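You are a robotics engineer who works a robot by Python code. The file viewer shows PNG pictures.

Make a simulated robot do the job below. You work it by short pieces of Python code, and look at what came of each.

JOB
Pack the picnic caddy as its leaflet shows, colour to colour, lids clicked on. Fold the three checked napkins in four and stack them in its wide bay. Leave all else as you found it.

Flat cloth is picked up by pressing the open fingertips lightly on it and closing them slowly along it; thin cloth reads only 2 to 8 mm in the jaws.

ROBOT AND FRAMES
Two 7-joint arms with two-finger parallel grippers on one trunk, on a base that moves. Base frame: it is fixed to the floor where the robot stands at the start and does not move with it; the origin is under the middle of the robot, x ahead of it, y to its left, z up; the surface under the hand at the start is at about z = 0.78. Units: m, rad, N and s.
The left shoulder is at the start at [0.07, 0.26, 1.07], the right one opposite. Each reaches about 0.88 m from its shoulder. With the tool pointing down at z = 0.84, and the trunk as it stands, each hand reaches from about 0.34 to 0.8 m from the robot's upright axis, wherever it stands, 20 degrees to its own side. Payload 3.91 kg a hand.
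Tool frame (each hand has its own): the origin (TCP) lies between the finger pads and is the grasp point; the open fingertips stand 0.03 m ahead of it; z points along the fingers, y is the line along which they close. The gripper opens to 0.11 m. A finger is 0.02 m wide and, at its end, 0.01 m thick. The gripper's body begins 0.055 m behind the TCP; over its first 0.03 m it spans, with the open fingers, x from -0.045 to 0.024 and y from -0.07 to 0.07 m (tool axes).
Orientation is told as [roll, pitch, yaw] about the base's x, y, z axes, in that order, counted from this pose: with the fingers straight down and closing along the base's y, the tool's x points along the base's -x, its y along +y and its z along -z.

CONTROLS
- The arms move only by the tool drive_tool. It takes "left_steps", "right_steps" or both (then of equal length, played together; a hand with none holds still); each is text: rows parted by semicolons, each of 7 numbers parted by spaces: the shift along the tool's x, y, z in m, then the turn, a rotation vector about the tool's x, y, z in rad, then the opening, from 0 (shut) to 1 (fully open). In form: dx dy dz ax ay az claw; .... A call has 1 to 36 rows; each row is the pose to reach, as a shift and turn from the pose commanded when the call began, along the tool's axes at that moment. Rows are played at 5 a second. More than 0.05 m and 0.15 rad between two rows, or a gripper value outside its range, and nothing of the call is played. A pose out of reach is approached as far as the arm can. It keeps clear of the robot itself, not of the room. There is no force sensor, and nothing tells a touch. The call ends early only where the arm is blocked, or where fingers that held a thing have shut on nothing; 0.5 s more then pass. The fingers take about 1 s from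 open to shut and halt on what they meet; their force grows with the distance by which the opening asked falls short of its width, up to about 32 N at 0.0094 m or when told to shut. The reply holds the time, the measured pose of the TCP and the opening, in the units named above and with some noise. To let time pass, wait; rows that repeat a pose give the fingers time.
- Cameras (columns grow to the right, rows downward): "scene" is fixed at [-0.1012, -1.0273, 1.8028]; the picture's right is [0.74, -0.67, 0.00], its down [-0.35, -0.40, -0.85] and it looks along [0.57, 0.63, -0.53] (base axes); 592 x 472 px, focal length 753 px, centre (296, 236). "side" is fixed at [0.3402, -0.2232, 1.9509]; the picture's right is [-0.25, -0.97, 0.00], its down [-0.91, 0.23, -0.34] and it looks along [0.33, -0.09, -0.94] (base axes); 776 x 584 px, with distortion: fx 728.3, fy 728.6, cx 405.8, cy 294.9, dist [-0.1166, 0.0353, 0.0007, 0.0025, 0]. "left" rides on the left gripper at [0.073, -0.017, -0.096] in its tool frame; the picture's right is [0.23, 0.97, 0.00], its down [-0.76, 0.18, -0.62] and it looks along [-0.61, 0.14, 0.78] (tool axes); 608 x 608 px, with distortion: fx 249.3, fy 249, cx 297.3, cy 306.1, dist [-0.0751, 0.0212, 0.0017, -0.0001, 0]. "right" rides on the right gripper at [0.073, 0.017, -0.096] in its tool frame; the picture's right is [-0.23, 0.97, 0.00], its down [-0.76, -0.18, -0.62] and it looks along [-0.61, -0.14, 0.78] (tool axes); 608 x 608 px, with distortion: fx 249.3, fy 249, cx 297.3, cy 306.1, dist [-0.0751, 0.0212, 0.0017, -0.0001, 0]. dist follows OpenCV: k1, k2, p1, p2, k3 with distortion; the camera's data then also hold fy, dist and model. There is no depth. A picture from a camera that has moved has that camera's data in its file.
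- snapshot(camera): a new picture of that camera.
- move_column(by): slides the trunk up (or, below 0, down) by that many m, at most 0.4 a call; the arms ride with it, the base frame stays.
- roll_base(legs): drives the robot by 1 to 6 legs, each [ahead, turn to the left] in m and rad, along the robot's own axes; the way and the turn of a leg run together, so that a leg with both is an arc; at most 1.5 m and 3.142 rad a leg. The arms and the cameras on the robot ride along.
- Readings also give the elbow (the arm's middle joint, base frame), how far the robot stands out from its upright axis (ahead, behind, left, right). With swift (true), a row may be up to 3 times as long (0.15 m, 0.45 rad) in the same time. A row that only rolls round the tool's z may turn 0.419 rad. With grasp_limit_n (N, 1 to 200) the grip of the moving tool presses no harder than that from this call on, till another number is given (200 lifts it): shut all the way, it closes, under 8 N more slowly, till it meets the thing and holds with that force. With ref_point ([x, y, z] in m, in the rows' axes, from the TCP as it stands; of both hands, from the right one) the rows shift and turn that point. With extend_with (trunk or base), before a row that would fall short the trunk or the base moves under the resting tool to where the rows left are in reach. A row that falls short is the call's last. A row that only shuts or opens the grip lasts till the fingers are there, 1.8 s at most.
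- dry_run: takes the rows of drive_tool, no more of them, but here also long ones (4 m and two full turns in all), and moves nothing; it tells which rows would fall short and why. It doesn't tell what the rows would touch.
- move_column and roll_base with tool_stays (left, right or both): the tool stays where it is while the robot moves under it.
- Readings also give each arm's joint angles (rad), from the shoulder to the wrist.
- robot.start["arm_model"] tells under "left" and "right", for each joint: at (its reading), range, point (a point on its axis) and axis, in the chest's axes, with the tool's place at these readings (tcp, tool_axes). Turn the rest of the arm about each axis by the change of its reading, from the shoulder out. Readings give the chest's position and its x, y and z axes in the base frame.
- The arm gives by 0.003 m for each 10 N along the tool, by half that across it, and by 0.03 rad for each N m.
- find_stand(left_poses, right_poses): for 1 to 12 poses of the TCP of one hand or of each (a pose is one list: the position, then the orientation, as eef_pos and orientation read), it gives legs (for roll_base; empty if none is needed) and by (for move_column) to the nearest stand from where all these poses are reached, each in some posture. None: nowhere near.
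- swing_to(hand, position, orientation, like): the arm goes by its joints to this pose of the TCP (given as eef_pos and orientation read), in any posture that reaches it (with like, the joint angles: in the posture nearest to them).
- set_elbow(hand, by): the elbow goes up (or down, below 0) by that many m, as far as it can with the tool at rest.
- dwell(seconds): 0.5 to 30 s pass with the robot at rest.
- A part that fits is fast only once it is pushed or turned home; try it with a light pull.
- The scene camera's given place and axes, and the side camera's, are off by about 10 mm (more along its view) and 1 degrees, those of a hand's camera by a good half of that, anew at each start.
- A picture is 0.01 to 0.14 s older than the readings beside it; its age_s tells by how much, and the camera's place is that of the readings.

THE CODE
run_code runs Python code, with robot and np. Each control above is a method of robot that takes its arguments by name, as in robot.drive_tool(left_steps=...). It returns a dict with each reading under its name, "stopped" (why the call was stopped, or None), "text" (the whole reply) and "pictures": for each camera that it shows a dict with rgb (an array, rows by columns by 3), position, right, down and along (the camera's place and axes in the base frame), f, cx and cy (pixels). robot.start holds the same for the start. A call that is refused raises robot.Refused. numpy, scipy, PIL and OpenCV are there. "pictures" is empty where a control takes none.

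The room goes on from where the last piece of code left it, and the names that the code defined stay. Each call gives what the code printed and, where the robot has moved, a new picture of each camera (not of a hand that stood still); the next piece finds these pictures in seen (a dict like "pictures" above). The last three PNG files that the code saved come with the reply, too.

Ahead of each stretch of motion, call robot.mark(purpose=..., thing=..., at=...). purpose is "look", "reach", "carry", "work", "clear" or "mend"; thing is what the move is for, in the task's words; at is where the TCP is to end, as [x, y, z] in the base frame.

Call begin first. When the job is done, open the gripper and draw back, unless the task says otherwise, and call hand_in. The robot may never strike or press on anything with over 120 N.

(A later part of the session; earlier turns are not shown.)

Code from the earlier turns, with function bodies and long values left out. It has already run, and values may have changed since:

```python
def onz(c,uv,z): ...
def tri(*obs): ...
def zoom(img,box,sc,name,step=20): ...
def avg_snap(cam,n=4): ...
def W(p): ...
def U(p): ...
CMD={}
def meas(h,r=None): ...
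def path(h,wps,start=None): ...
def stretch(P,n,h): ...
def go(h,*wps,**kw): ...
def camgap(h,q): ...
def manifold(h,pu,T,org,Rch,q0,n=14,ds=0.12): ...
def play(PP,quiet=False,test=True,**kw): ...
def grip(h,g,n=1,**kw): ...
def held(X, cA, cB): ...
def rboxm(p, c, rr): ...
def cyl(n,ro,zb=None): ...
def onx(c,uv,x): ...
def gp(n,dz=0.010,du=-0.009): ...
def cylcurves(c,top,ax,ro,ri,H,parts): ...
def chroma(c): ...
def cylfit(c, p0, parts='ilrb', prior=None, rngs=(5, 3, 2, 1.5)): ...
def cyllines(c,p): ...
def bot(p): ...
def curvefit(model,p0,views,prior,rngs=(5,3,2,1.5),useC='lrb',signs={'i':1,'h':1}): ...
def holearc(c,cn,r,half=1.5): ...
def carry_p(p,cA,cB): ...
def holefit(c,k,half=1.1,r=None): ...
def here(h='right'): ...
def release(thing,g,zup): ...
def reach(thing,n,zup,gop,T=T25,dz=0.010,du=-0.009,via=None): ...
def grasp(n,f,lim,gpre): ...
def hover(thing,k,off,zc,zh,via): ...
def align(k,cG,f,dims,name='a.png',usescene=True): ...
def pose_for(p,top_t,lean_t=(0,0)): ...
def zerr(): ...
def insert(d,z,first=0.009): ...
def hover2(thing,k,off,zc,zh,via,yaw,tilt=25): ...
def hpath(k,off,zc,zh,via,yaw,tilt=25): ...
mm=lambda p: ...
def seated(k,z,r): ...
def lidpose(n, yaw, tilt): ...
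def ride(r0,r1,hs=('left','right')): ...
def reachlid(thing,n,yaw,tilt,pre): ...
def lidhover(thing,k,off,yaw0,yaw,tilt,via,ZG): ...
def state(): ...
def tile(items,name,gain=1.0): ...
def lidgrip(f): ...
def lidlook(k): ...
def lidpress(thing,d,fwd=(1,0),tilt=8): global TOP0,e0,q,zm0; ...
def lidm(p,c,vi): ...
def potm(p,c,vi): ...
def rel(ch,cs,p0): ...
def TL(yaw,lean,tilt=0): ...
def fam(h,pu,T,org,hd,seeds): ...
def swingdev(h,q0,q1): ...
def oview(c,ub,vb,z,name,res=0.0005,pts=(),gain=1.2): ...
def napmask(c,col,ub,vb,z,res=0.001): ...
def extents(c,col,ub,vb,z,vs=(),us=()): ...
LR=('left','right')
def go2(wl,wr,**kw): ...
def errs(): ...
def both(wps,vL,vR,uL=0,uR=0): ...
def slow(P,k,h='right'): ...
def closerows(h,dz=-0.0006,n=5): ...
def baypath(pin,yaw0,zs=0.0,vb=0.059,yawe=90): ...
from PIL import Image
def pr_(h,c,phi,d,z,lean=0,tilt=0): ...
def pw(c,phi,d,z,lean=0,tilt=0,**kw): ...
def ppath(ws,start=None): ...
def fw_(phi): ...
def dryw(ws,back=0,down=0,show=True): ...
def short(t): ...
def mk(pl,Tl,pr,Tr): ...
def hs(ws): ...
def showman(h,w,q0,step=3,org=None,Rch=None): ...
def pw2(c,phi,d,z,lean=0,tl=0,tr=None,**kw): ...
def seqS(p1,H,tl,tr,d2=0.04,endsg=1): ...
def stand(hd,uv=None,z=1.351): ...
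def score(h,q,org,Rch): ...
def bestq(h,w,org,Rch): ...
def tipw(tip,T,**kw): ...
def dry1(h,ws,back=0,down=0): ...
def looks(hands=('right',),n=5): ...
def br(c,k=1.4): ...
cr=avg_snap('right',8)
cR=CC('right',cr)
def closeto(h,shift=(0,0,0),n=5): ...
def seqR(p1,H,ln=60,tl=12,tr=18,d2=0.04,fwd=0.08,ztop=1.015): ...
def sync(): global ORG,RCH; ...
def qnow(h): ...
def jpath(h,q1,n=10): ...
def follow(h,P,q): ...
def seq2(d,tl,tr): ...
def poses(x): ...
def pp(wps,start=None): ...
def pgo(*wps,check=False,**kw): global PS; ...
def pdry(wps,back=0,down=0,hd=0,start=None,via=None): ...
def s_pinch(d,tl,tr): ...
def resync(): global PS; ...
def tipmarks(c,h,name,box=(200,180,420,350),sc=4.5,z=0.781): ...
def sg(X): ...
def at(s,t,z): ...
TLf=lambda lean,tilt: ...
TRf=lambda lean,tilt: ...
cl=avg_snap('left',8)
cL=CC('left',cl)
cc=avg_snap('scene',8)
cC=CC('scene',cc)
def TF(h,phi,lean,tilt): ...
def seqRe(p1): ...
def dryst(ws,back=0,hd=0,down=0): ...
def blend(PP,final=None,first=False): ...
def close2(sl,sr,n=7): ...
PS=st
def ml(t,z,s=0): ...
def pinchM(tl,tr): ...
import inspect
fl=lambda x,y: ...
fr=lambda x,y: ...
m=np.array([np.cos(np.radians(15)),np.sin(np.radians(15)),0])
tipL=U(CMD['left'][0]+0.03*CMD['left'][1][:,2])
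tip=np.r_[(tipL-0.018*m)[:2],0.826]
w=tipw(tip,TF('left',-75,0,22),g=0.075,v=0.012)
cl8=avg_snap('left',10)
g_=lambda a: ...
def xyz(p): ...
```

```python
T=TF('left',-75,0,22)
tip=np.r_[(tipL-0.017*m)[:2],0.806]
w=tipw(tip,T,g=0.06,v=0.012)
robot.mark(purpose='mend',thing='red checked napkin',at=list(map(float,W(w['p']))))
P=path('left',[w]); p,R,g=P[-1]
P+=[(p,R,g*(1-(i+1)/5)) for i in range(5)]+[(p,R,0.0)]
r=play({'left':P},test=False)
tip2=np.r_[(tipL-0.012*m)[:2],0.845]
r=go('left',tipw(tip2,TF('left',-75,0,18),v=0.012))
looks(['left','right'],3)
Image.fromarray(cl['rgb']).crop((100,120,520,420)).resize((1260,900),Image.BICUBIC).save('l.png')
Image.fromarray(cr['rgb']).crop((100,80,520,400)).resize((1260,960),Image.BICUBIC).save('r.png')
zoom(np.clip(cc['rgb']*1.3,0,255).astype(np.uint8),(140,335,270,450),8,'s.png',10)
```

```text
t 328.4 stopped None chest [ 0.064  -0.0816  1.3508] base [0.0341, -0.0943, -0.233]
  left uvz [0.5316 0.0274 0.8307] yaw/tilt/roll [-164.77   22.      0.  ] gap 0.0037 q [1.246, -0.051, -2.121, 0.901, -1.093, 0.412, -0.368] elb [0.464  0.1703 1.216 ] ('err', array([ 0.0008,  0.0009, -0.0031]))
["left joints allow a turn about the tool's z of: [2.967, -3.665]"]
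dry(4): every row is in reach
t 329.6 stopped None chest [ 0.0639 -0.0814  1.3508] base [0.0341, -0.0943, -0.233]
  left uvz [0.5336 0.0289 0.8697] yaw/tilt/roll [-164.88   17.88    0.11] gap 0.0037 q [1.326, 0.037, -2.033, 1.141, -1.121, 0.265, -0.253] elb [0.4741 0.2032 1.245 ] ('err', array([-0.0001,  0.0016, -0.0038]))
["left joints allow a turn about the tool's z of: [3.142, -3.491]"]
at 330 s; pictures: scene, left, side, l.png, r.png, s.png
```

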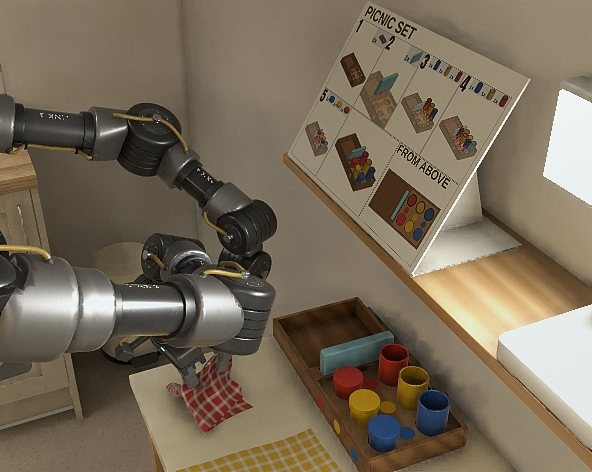

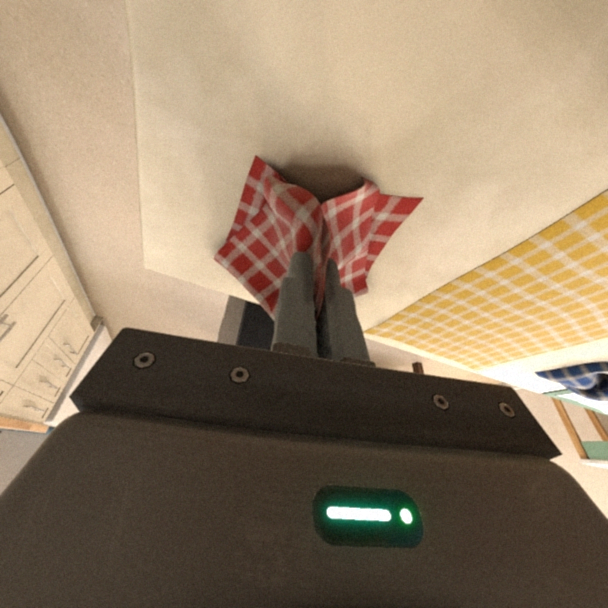

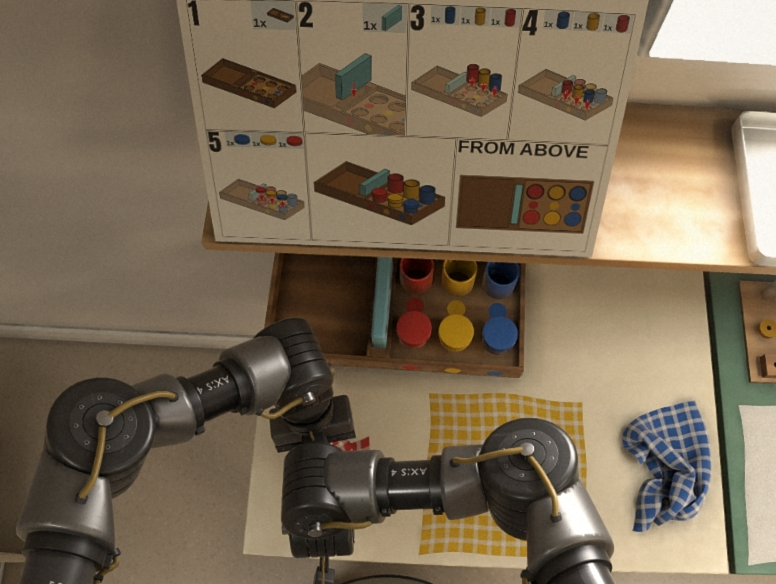

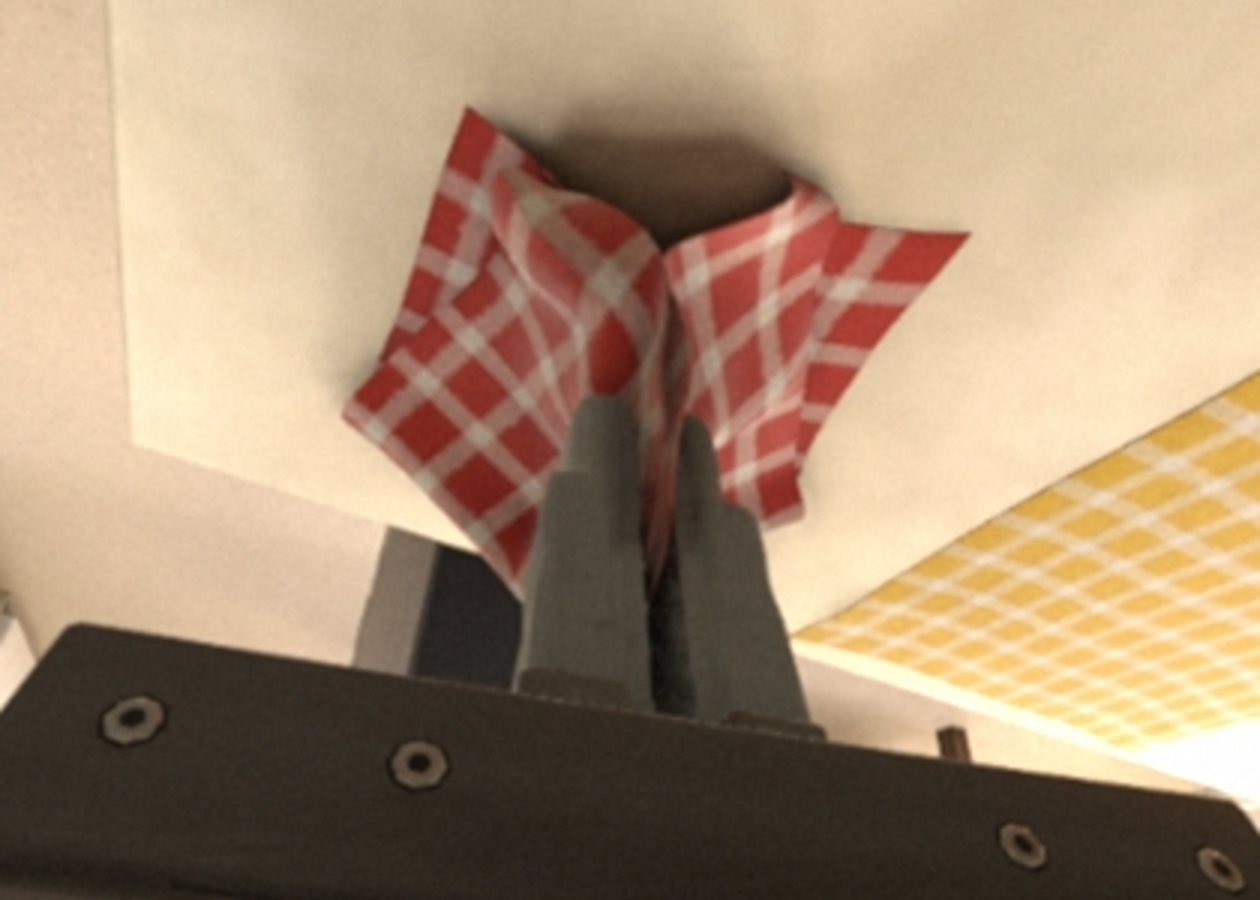

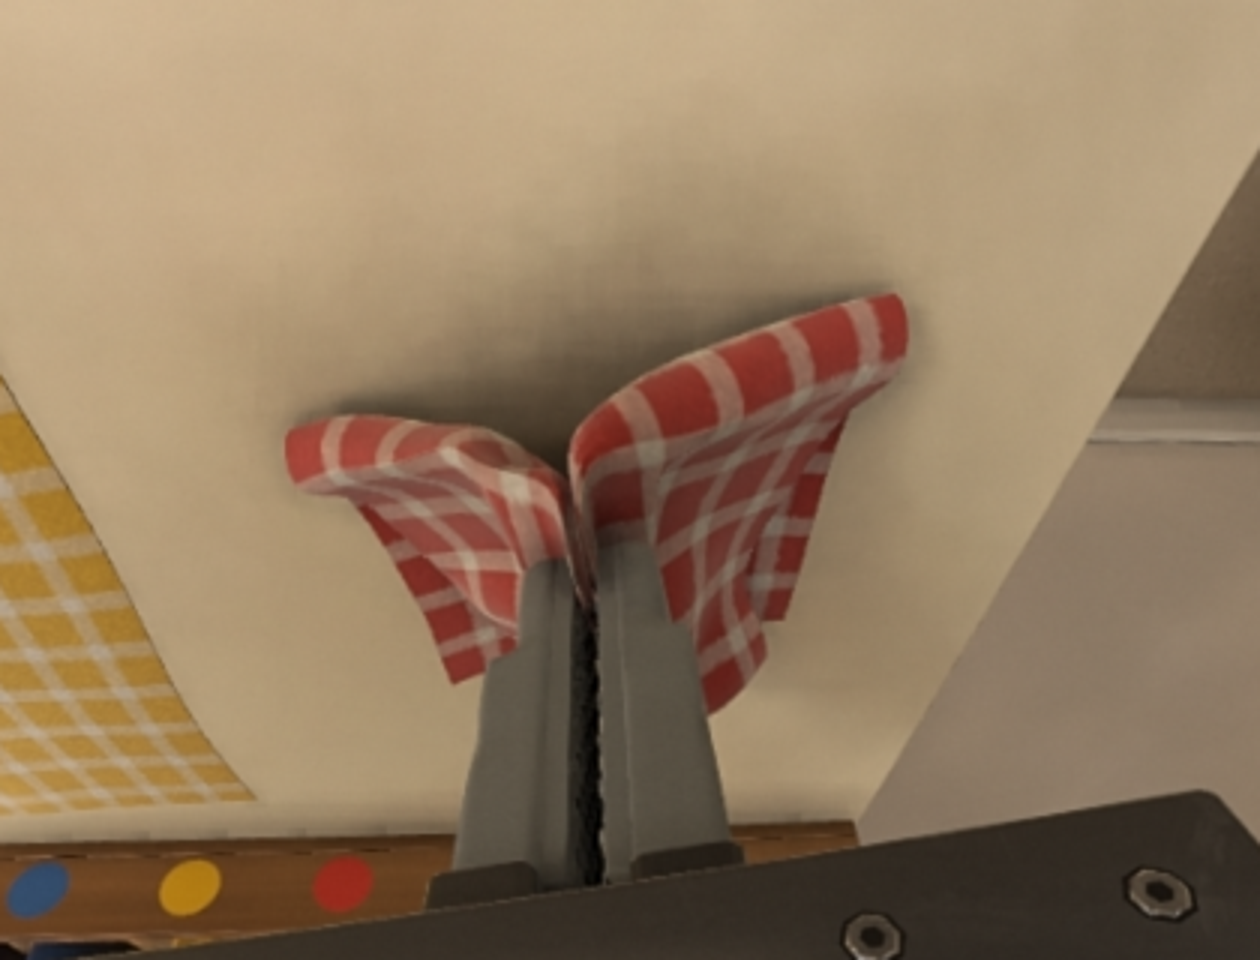

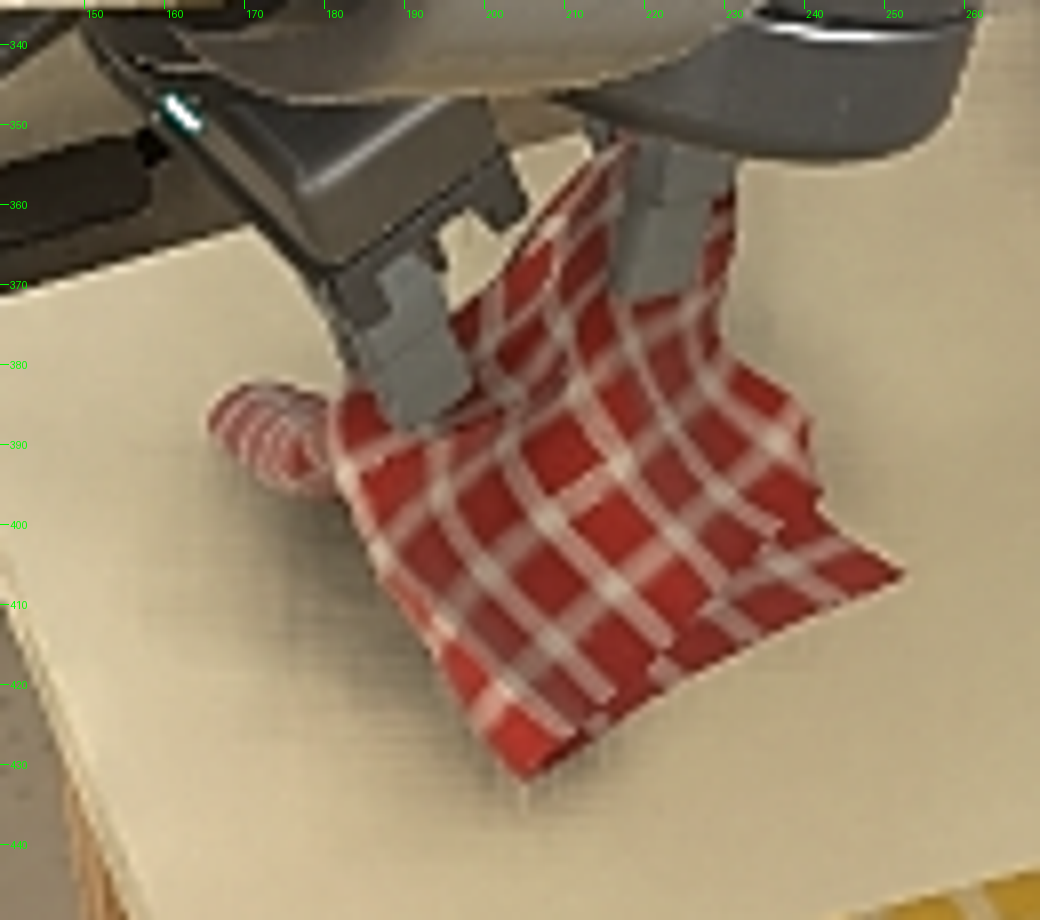

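```python
for h in LR: print(h,U(CMD[h][0]+0.03*CMD[h][1][:,2]))
cmid=(U(CMD['left'][0]+0.03*CMD['left'][1][:,2])+U(CMD['right'][0]+0.03*CMD['right'][1][:,2]))/2
PS.update(u=cmid[0],v=cmid[1],d=0.0305,z=0.845,tl=18,tr=13,g=0)
robot.mark(purpose='mend',thing='red checked napkin',at=list(map(float,W([0.53,0.035,0.893]))))
PP,st=pp([dict(c=(cmid[0]+0.006,cmid[1]+0.002),phi=-68,z=0.864,s=0.012)])
p,R,g=PP['left'][-1]
PP['left']+=[(p,R,0.012/0.11),(p,R,0.028/0.11),(p,R,0.028/0.11)]; PP['right']+=[PP['right'][-1]]*3
r=play(PP,test=False); PS=st
looks(['left','right'],1)
Image.fromarray(cl['rgb']).crop((100,120,520,420)).resize((1260,900),Image.BICUBIC).save('l.png')
Image.fromarray(cr['rgb']).crop((100,80,520,400)).resize((1260,960),Image.BICUBIC).save('r.png')
zoom(np.clip(cc['rgb']*1.3,0,255).astype(np.uint8),(140,325,270,440),8,'s.png',10)
```

```text
left [0.5247 0.0249 0.845 ]
right [0.4658 0.0091 0.845 ]
t 331.3 stopped None chest [ 0.064  -0.0816  1.3514] base [0.0341, -0.0943, -0.233]
  left uvz [0.5393 0.0345 0.8892] yaw/tilt/roll [-157.59   17.99   -0.29] gap 0.0277 q [1.346, 0.087, -1.976, 1.192, -1.145, 0.253, -0.138] elb [0.4753 0.2216 1.255 ] ('err', array([ 0.0012,  0.0006, -0.0033]))
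  right uvz [0.467  0.004  0.8883] yaw/tilt/roll [22.14 13.01  0.  ] gap 0.0029 q [1.166, -0.099, -1.803, 1.564, -1.323, -0.623, 2.92] elb [ 0.4898 -0.2363  1.198 ] ('err', array([ 0.0002, -0.0011, -0.0049]))
["left joints allow a turn about the tool's z of: [3.142, -3.316]", "right joints allow a turn about the tool's z of: [0.175, -6.283]"]
at 331 s; pictures: scene, right, left, side, l.png, r.png, s.png
```

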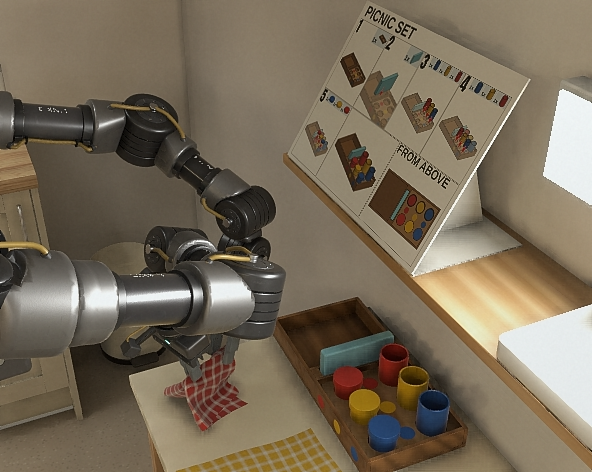

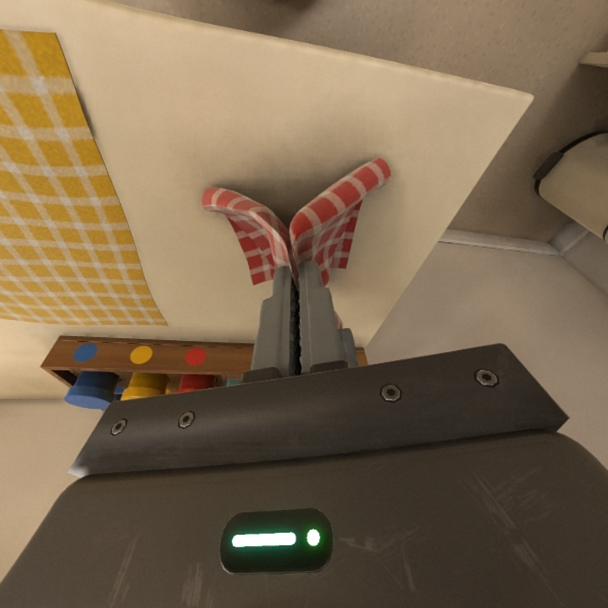

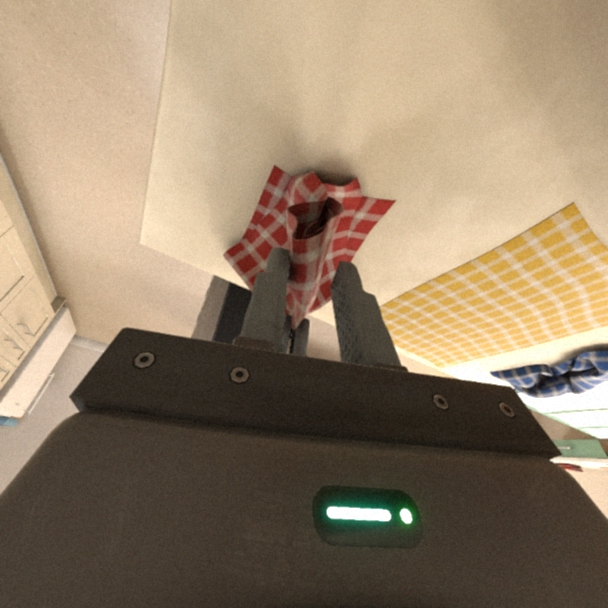

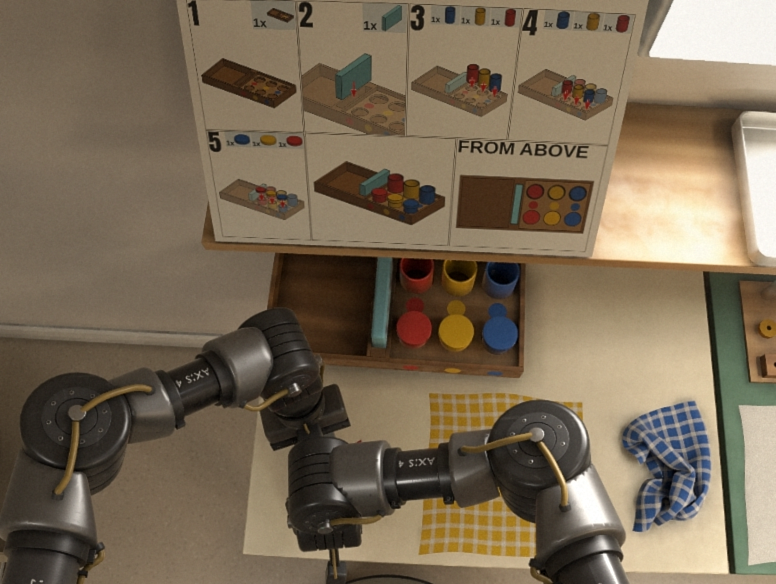

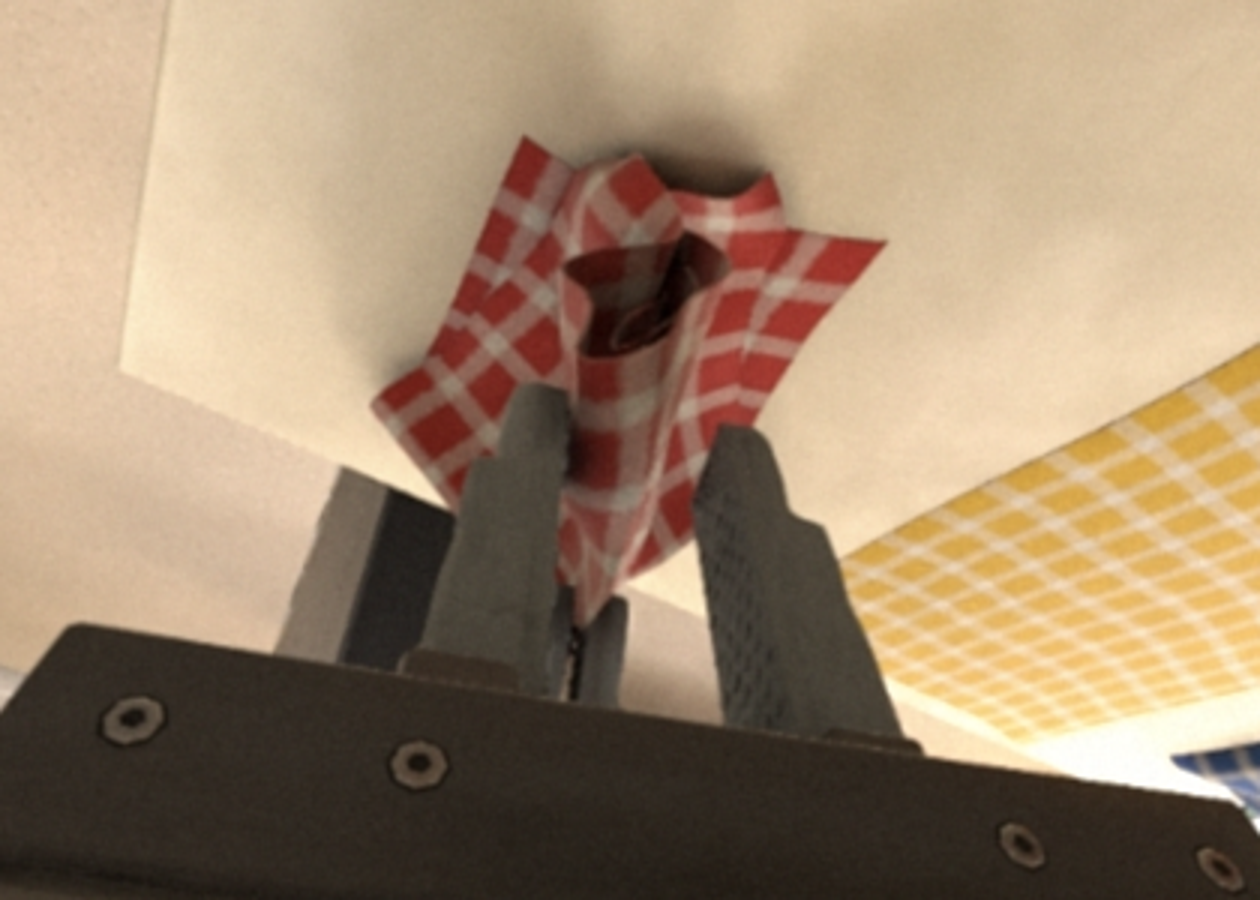

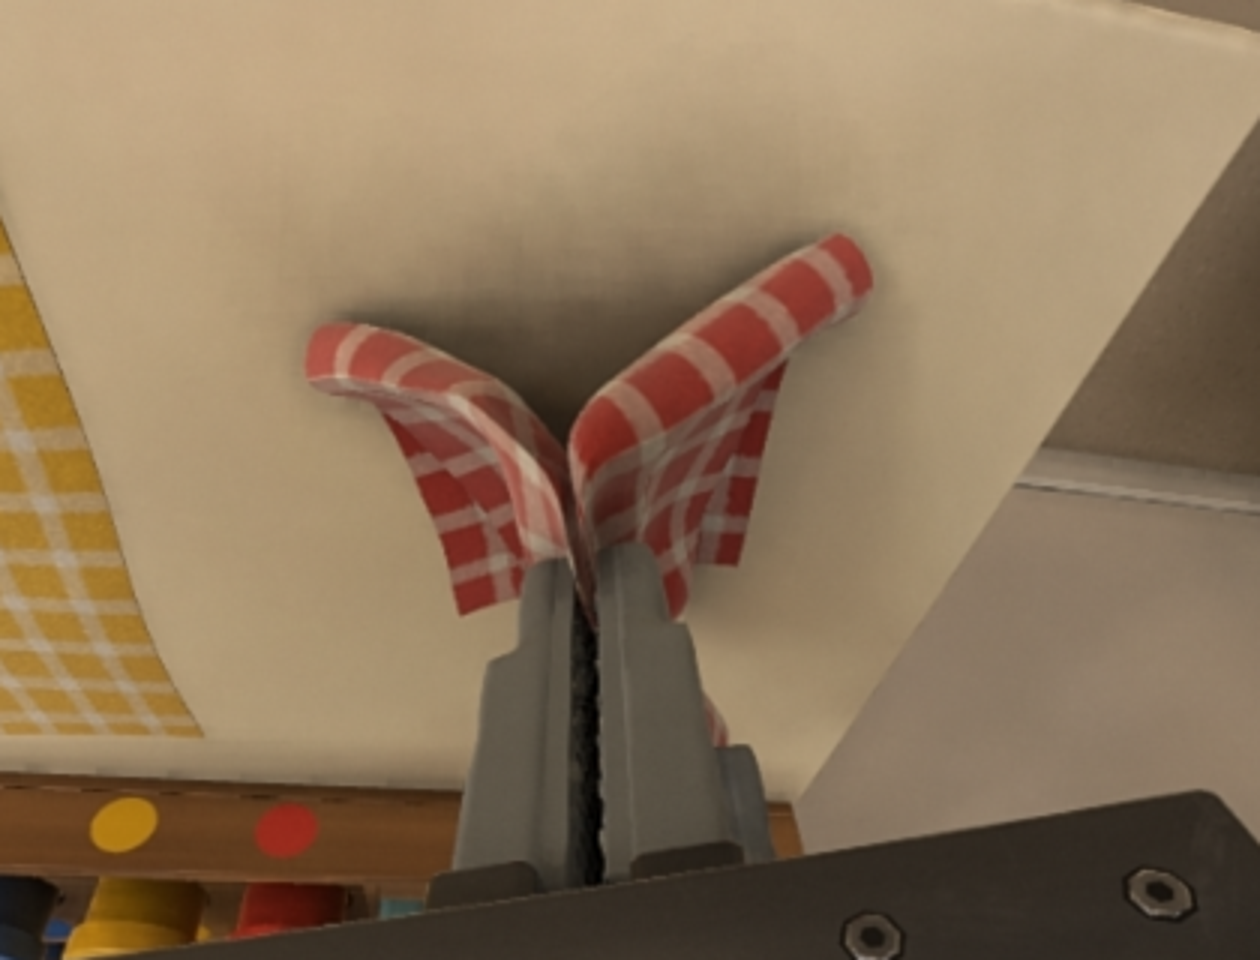

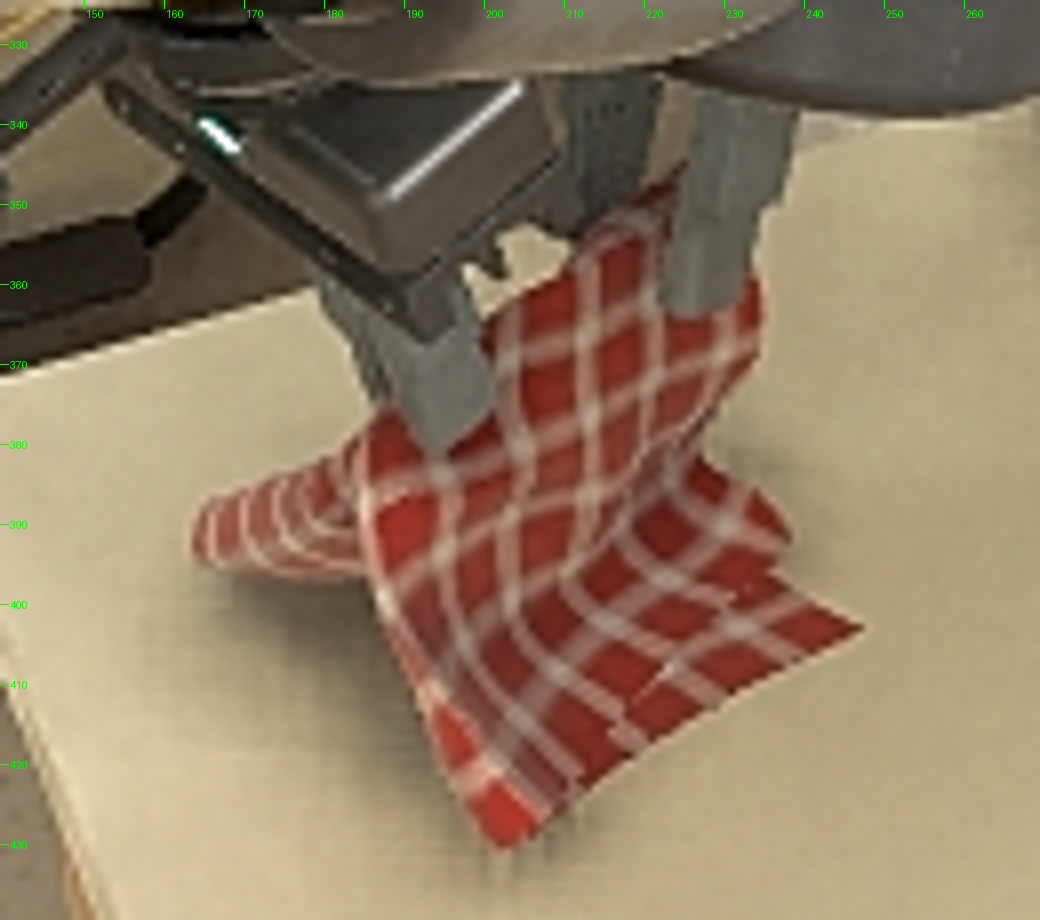

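```python
cl8=avg_snap('left',10)
zoom(g_(cl8['rgb']),(270,160,380,270),9,'l.png',10)
m=np.array([np.cos(np.radians(22)),np.sin(np.radians(22)),0]); tipL=U(meas('left')[0]+0.03*meas('left')[1][:,2]); print(tipL, xyz(U(meas('right')[0]+0.03*meas('right')[1][:,2])))
X,e=tri((cL,fl(600,358)),(cC,(223.7,345.5))); print(xyz(U(X)),e)
for nm,px in [('low ridge',fl(620,345)),('low neck',fl(692,275)),('up ridge',fl(610,358))]:
    print(nm,[xyz(U(onz(cL,px,z))).tolist() for z in (0.82,0.835,0.85,0.865,0.88)])
for a,b in [((525,135),(738,565)),((887,240),(460,614))]:
    X,e=tri((cL,fl(*a)),(cR,fr(*b))); print(xyz(U(X)),e)
```

```text
[0.5307 0.0311 0.8607] [-0.0625 -0.0013  0.8591]
[0.0242 0.0135 0.8673] [0.0005, 0.0005]
low ridge [[-0.0113, 0.0041, 0.82], [0.0012, 0.0061, 0.835], [0.0137, 0.0082, 0.85], [0.0262, 0.0103, 0.865], [0.0387, 0.0124, 0.88]]
low neck [[0.0116, -0.0062, 0.82], [0.0217, -0.003, 0.835], [0.0317, 0.0001, 0.85], [0.0417, 0.0033, 0.865], [0.0518, 0.0065, 0.88]]
up ridge [[-0.0159, 0.0054, 0.82], [-0.0029, 0.0074, 0.835], [0.0101, 0.0093, 0.85], [0.0231, 0.0112, 0.865], [0.0361, 0.0132, 0.88]]
[0.0126 0.0353 0.7817] [0.0003, 0.0003]
[ 0.0095 -0.0602  0.7808] [0.0007, 0.0007]
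at 331 s; pictures: l.png
```

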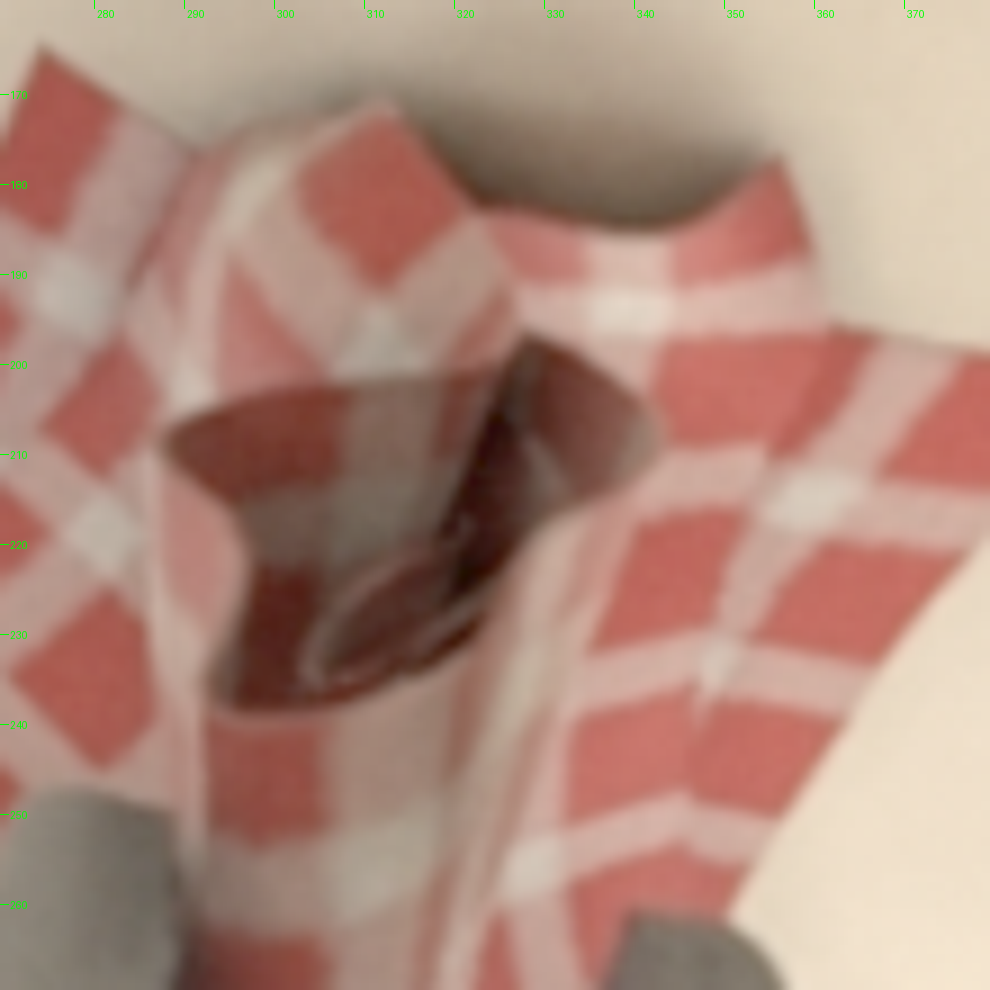

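```python
wR=dict(zip(('p','T'),pr_('right',(PS['u']+0.002,PS['v']+0.001),-62,0.0305,0.893,0,13)),v=0.008)
wL=dict(zip(('p','T'),pr_('left',(PS['u']+0.002,PS['v']+0.003),-62,0.028,0.858,0,27)),v=0.008,g=0.055)
robot.mark(purpose='mend',thing='red checked napkin',at=list(map(float,W(wR['p']))))
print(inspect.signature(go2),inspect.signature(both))
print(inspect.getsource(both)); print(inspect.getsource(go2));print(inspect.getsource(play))
```

```text
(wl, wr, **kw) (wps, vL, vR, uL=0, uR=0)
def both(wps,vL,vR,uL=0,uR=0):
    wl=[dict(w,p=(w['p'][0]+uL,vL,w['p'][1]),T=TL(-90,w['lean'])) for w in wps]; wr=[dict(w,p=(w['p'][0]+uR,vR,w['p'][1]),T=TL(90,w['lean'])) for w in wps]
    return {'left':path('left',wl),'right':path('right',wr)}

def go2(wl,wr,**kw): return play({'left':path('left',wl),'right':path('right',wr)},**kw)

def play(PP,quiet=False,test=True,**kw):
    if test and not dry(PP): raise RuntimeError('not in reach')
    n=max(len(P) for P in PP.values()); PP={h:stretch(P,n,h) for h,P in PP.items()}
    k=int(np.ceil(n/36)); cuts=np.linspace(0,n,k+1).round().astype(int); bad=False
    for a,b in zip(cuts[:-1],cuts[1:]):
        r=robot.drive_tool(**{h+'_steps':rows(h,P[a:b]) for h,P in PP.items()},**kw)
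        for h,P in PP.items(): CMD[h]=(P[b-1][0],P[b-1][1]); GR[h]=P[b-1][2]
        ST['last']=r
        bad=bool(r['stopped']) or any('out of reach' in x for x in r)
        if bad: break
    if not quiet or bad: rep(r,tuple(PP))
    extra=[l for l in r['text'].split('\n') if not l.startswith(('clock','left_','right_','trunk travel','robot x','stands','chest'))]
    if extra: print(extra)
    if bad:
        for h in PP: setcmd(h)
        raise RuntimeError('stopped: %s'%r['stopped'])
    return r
at 331 s; pictures: none, as the robot has not moved
```

```python
r=go2([wL],[wR])
looks(['left','right'],1)
Image.fromarray(cl['rgb']).crop((100,120,520,420)).resize((1260,900),Image.BICUBIC).save('l.png')
Image.fromarray(cr['rgb']).crop((100,80,520,400)).resize((1260,960),Image.BICUBIC).save('r.png')
zoom(np.clip(cc['rgb']*1.3,0,255).astype(np.uint8),(140,325,270,440),8,'s.png',10)
```

```text
dry(4): every row is in reach
t 332.7 stopped None chest [ 0.0641 -0.0817  1.3507] base [0.0341, -0.0943, -0.233]
  left uvz [0.5411 0.0422 0.8812] yaw/tilt/roll [-152.09   27.22    0.11] gap 0.0553 q [1.307, 0.079, -1.983, 1.011, -1.161, 0.459, -0.208] elb [0.4712 0.2181 1.24  ] ('err', array([ 0.001 ,  0.0007, -0.0035]))
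  right uvz [0.4714 0.0014 0.9177] yaw/tilt/roll [28.05 13.12  0.11] gap 0.0029 q [1.271, -0.087, -1.836, 1.658, -1.3, -0.539, 2.899] elb [ 0.5056 -0.2395  1.232 ] ('err', array([ 0.001 , -0.0011, -0.0045]))
["left joints allow a turn about the tool's z of: [3.142, -3.316]", "right joints allow a turn about the tool's z of: [0.175, -6.109]"]
at 333 s; pictures: scene, right, left, side, l.png, r.png, s.png
```

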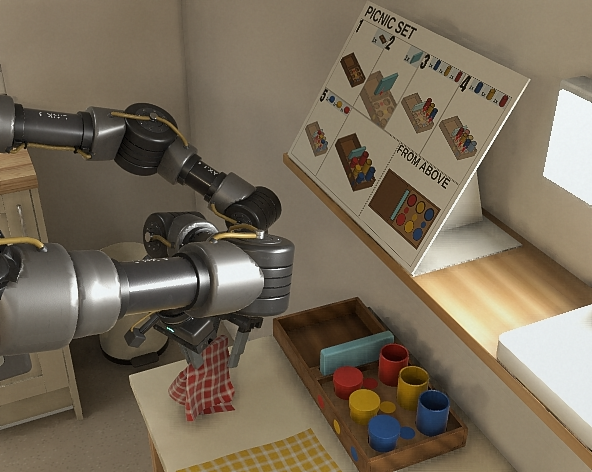

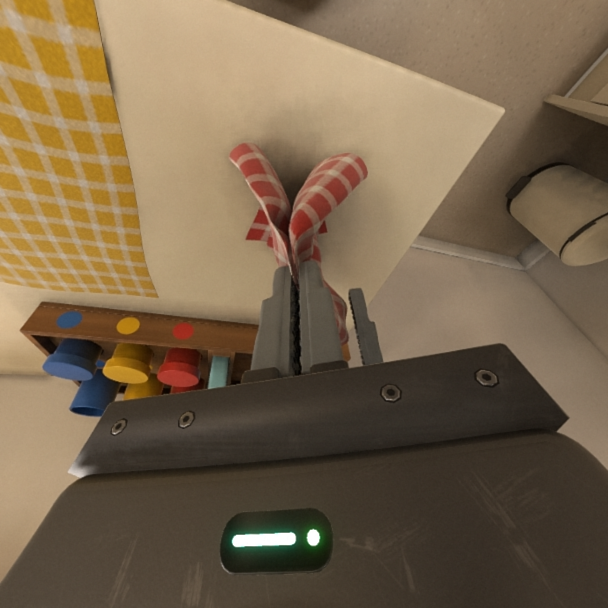

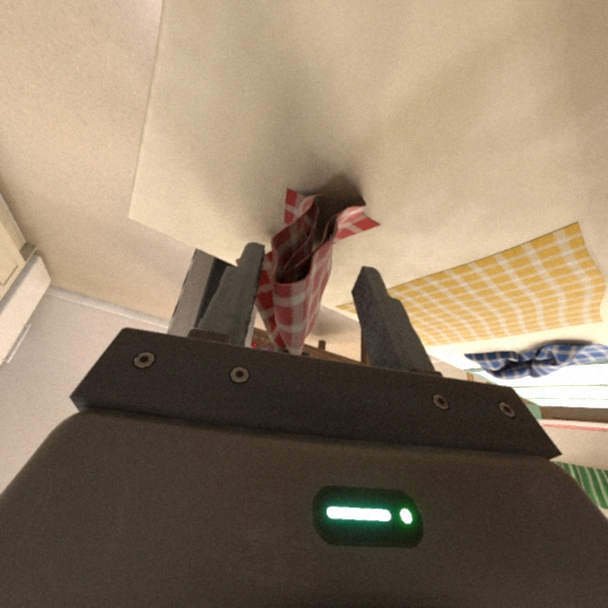

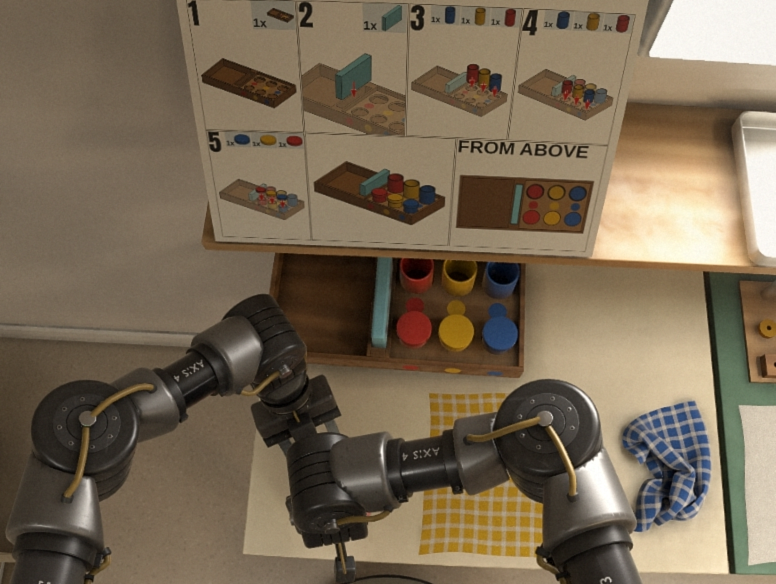

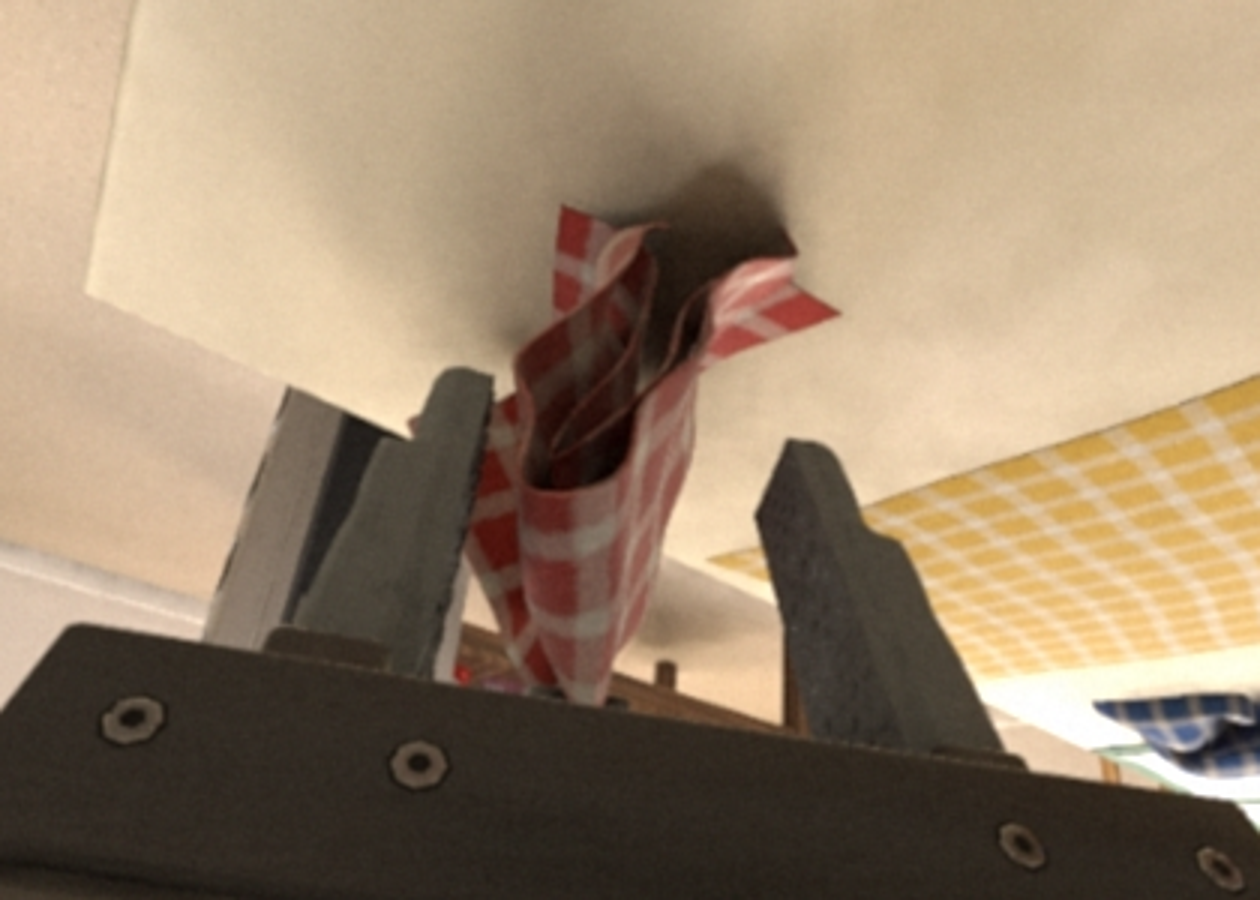

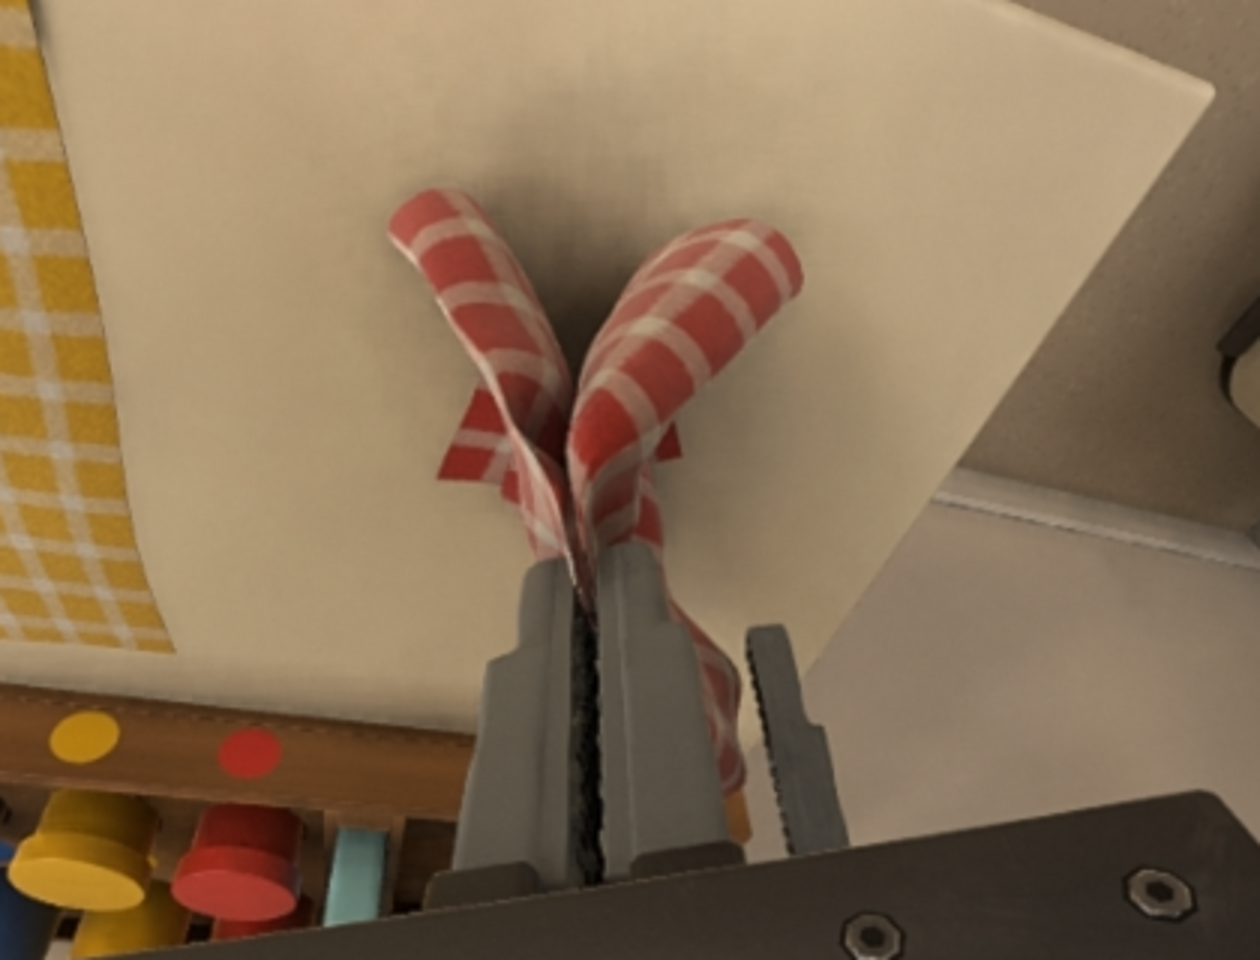

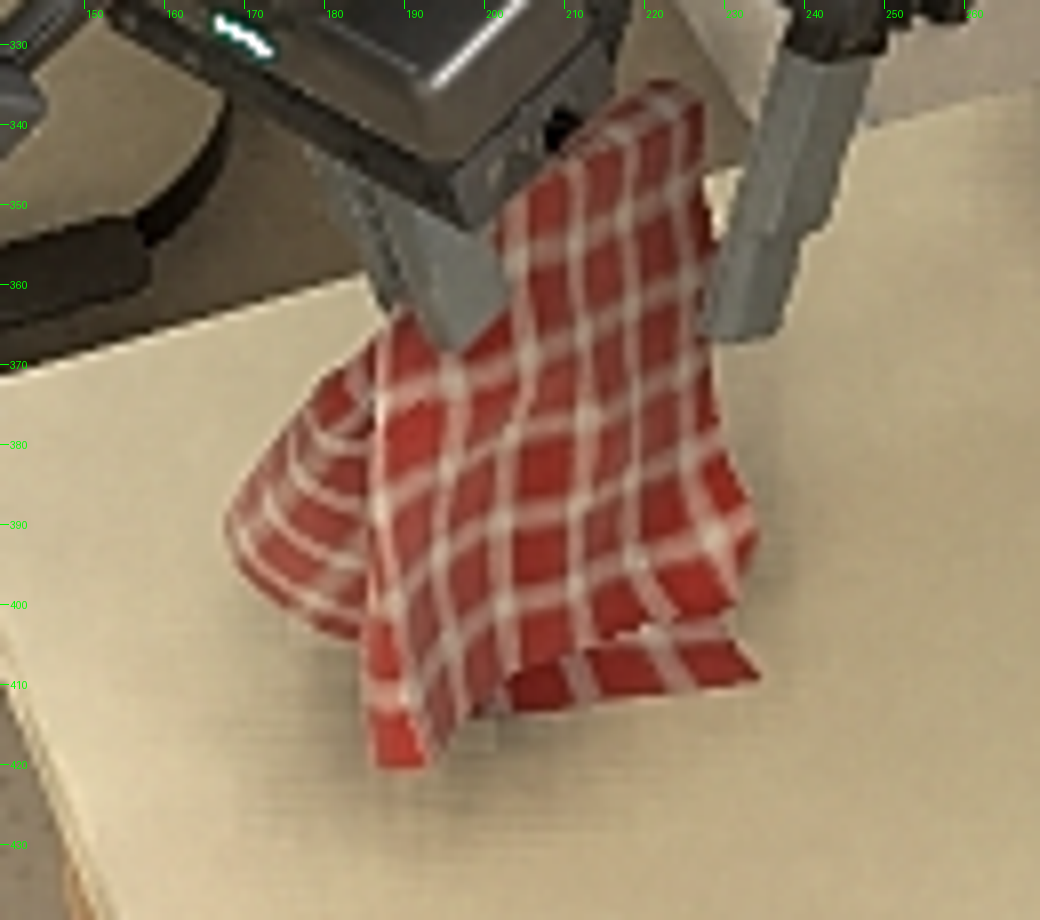

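```python
m=np.array([np.cos(np.radians(28)),np.sin(np.radians(28)),0]); tipL=U(meas('left')[0]+0.03*meas('left')[1][:,2]); print(tipL, xyz(U(meas('right')[0]+0.03*meas('right')[1][:,2])))
X,e=tri((cL,fl(560,490)),(cC,(225,336))); print('upper ridge',xyz(U(X)),e)
for nm,px in [('low ridge',fl(552,455))]:
    print(nm,[xyz(U(onz(cL,px,z))).tolist() for z in (0.85,0.86,0.87,0.88,0.89)])
for a,b in [((563,205),(682,457)),((841,315),(438,479))]:
    X,e=tri((cL,fl(*a)),(cR,fr(*b))); print(xyz(U(X)),e)
X,e=tri((cL,fl(793,280)),(cC,(231.2,399.8))); print('upper corner',xyz(U(X)),e)
X,e=tri((cL,fl(841,315)),(cC,(234.5,409))); print('lower corner',xyz(U(X)),e)
X,e=tri((cR,fr(410,205)),(cC,(189,420))); print('crease end',xyz(U(X)),e)
```

```text
[0.529  0.0358 0.8545] [-0.0601 -0.0032  0.8885]
upper ridge [0.0327 0.0139 0.8839] [0.0037, 0.0037]
low ridge [[-0.0171, 0.016, 0.85], [-0.0011, 0.0169, 0.86], [0.0149, 0.0178, 0.87], [0.0309, 0.0187, 0.88], [0.0469, 0.0196, 0.89]]
[-0.0106  0.0224  0.782 ] [0.0009, 0.0009]
[-0.0245 -0.058   0.7824] [0.0008, 0.0008]
upper corner [-0.0132 -0.04    0.7845] [0.002, 0.002]
lower corner [-0.0245 -0.059   0.781 ] [0.0016, 0.0016]
crease end [-0.1101 -0.0302  0.8024] [0.0002, 0.0002]
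at 333 s; pictures: none, as the robot has not moved
```

```python
n_=np.array([-m[1],m[0],0]); O_=np.r_[tipL[:2],0]
tipRc=U(CMD['right'][0]+0.03*CMD['right'][1][:,2]); print(tipRc)
wR=tipw(tipRc+[0,0,0.012],TF('right',-60,0,13),v=0.006)
tl_=O_-0.003*m+0.010*n_+[0,0,0.869]
wL=tipw(tl_,TF('left',-56,0,31),v=0.006,g=0.04)
robot.mark(purpose='mend',thing='red checked napkin',at=list(map(float,W(wL['p']))))
PP={'left':path('left',[wL]),'right':path('right',[wR])}
n=max(len(P) for P in PP.values()); PP={h:stretch(P,n,h) for h,P in PP.items()}
p,R,g=PP['left'][-1]; PP['left']+=[(p,R,g*(1-(i+1)/4)) for i in range(4)]+[(p,R,0.0)]; PP['right']+=[PP['right'][-1]]*5
r=play(PP)
tr_=tipRc+[0,0,0.012]; print(np.linalg.norm(tl_-tr_))
looks(['left'],1)
Image.fromarray(cl['rgb']).crop((100,120,520,420)).resize((1260,900),Image.BICUBIC).save('l.png')
zoom(np.clip(cc['rgb']*1.3,0,255).astype(np.uint8),(140,315,270,430),8,'s.png',10)
```

```text
[0.4764 0.0057 0.893 ]
dry(8): every row is in reach
t 345.2 stopped None chest [ 0.064  -0.0814  1.3516] base [0.0341, -0.0943, -0.233]
  left uvz [0.5354 0.0531 0.8914] yaw/tilt/roll [-146.08   30.88   -0.11] gap 0.0037 q [1.297, 0.148, -1.923, 1.052, -1.175, 0.485, -0.145] elb [0.4671 0.2431 1.239 ] ('err', array([ 0.0009,  0.0013, -0.0033]))
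  right uvz [0.4714 0.0015 0.9292] yaw/tilt/roll [30.11 13.01  0.23] gap 0.0029 q [1.311, -0.087, -1.85, 1.689, -1.286, -0.508, 2.892] elb [ 0.5097 -0.2392  1.247 ] ('err', array([ 0.0009, -0.0008, -0.005 ]))
["left joints allow a turn about the tool's z of: [3.316, -3.316]", "right joints allow a turn about the tool's z of: [0.175, -6.109]"]
0.06895254368362927
at 345 s; pictures: scene, right, left, side, l.png, s.png
```

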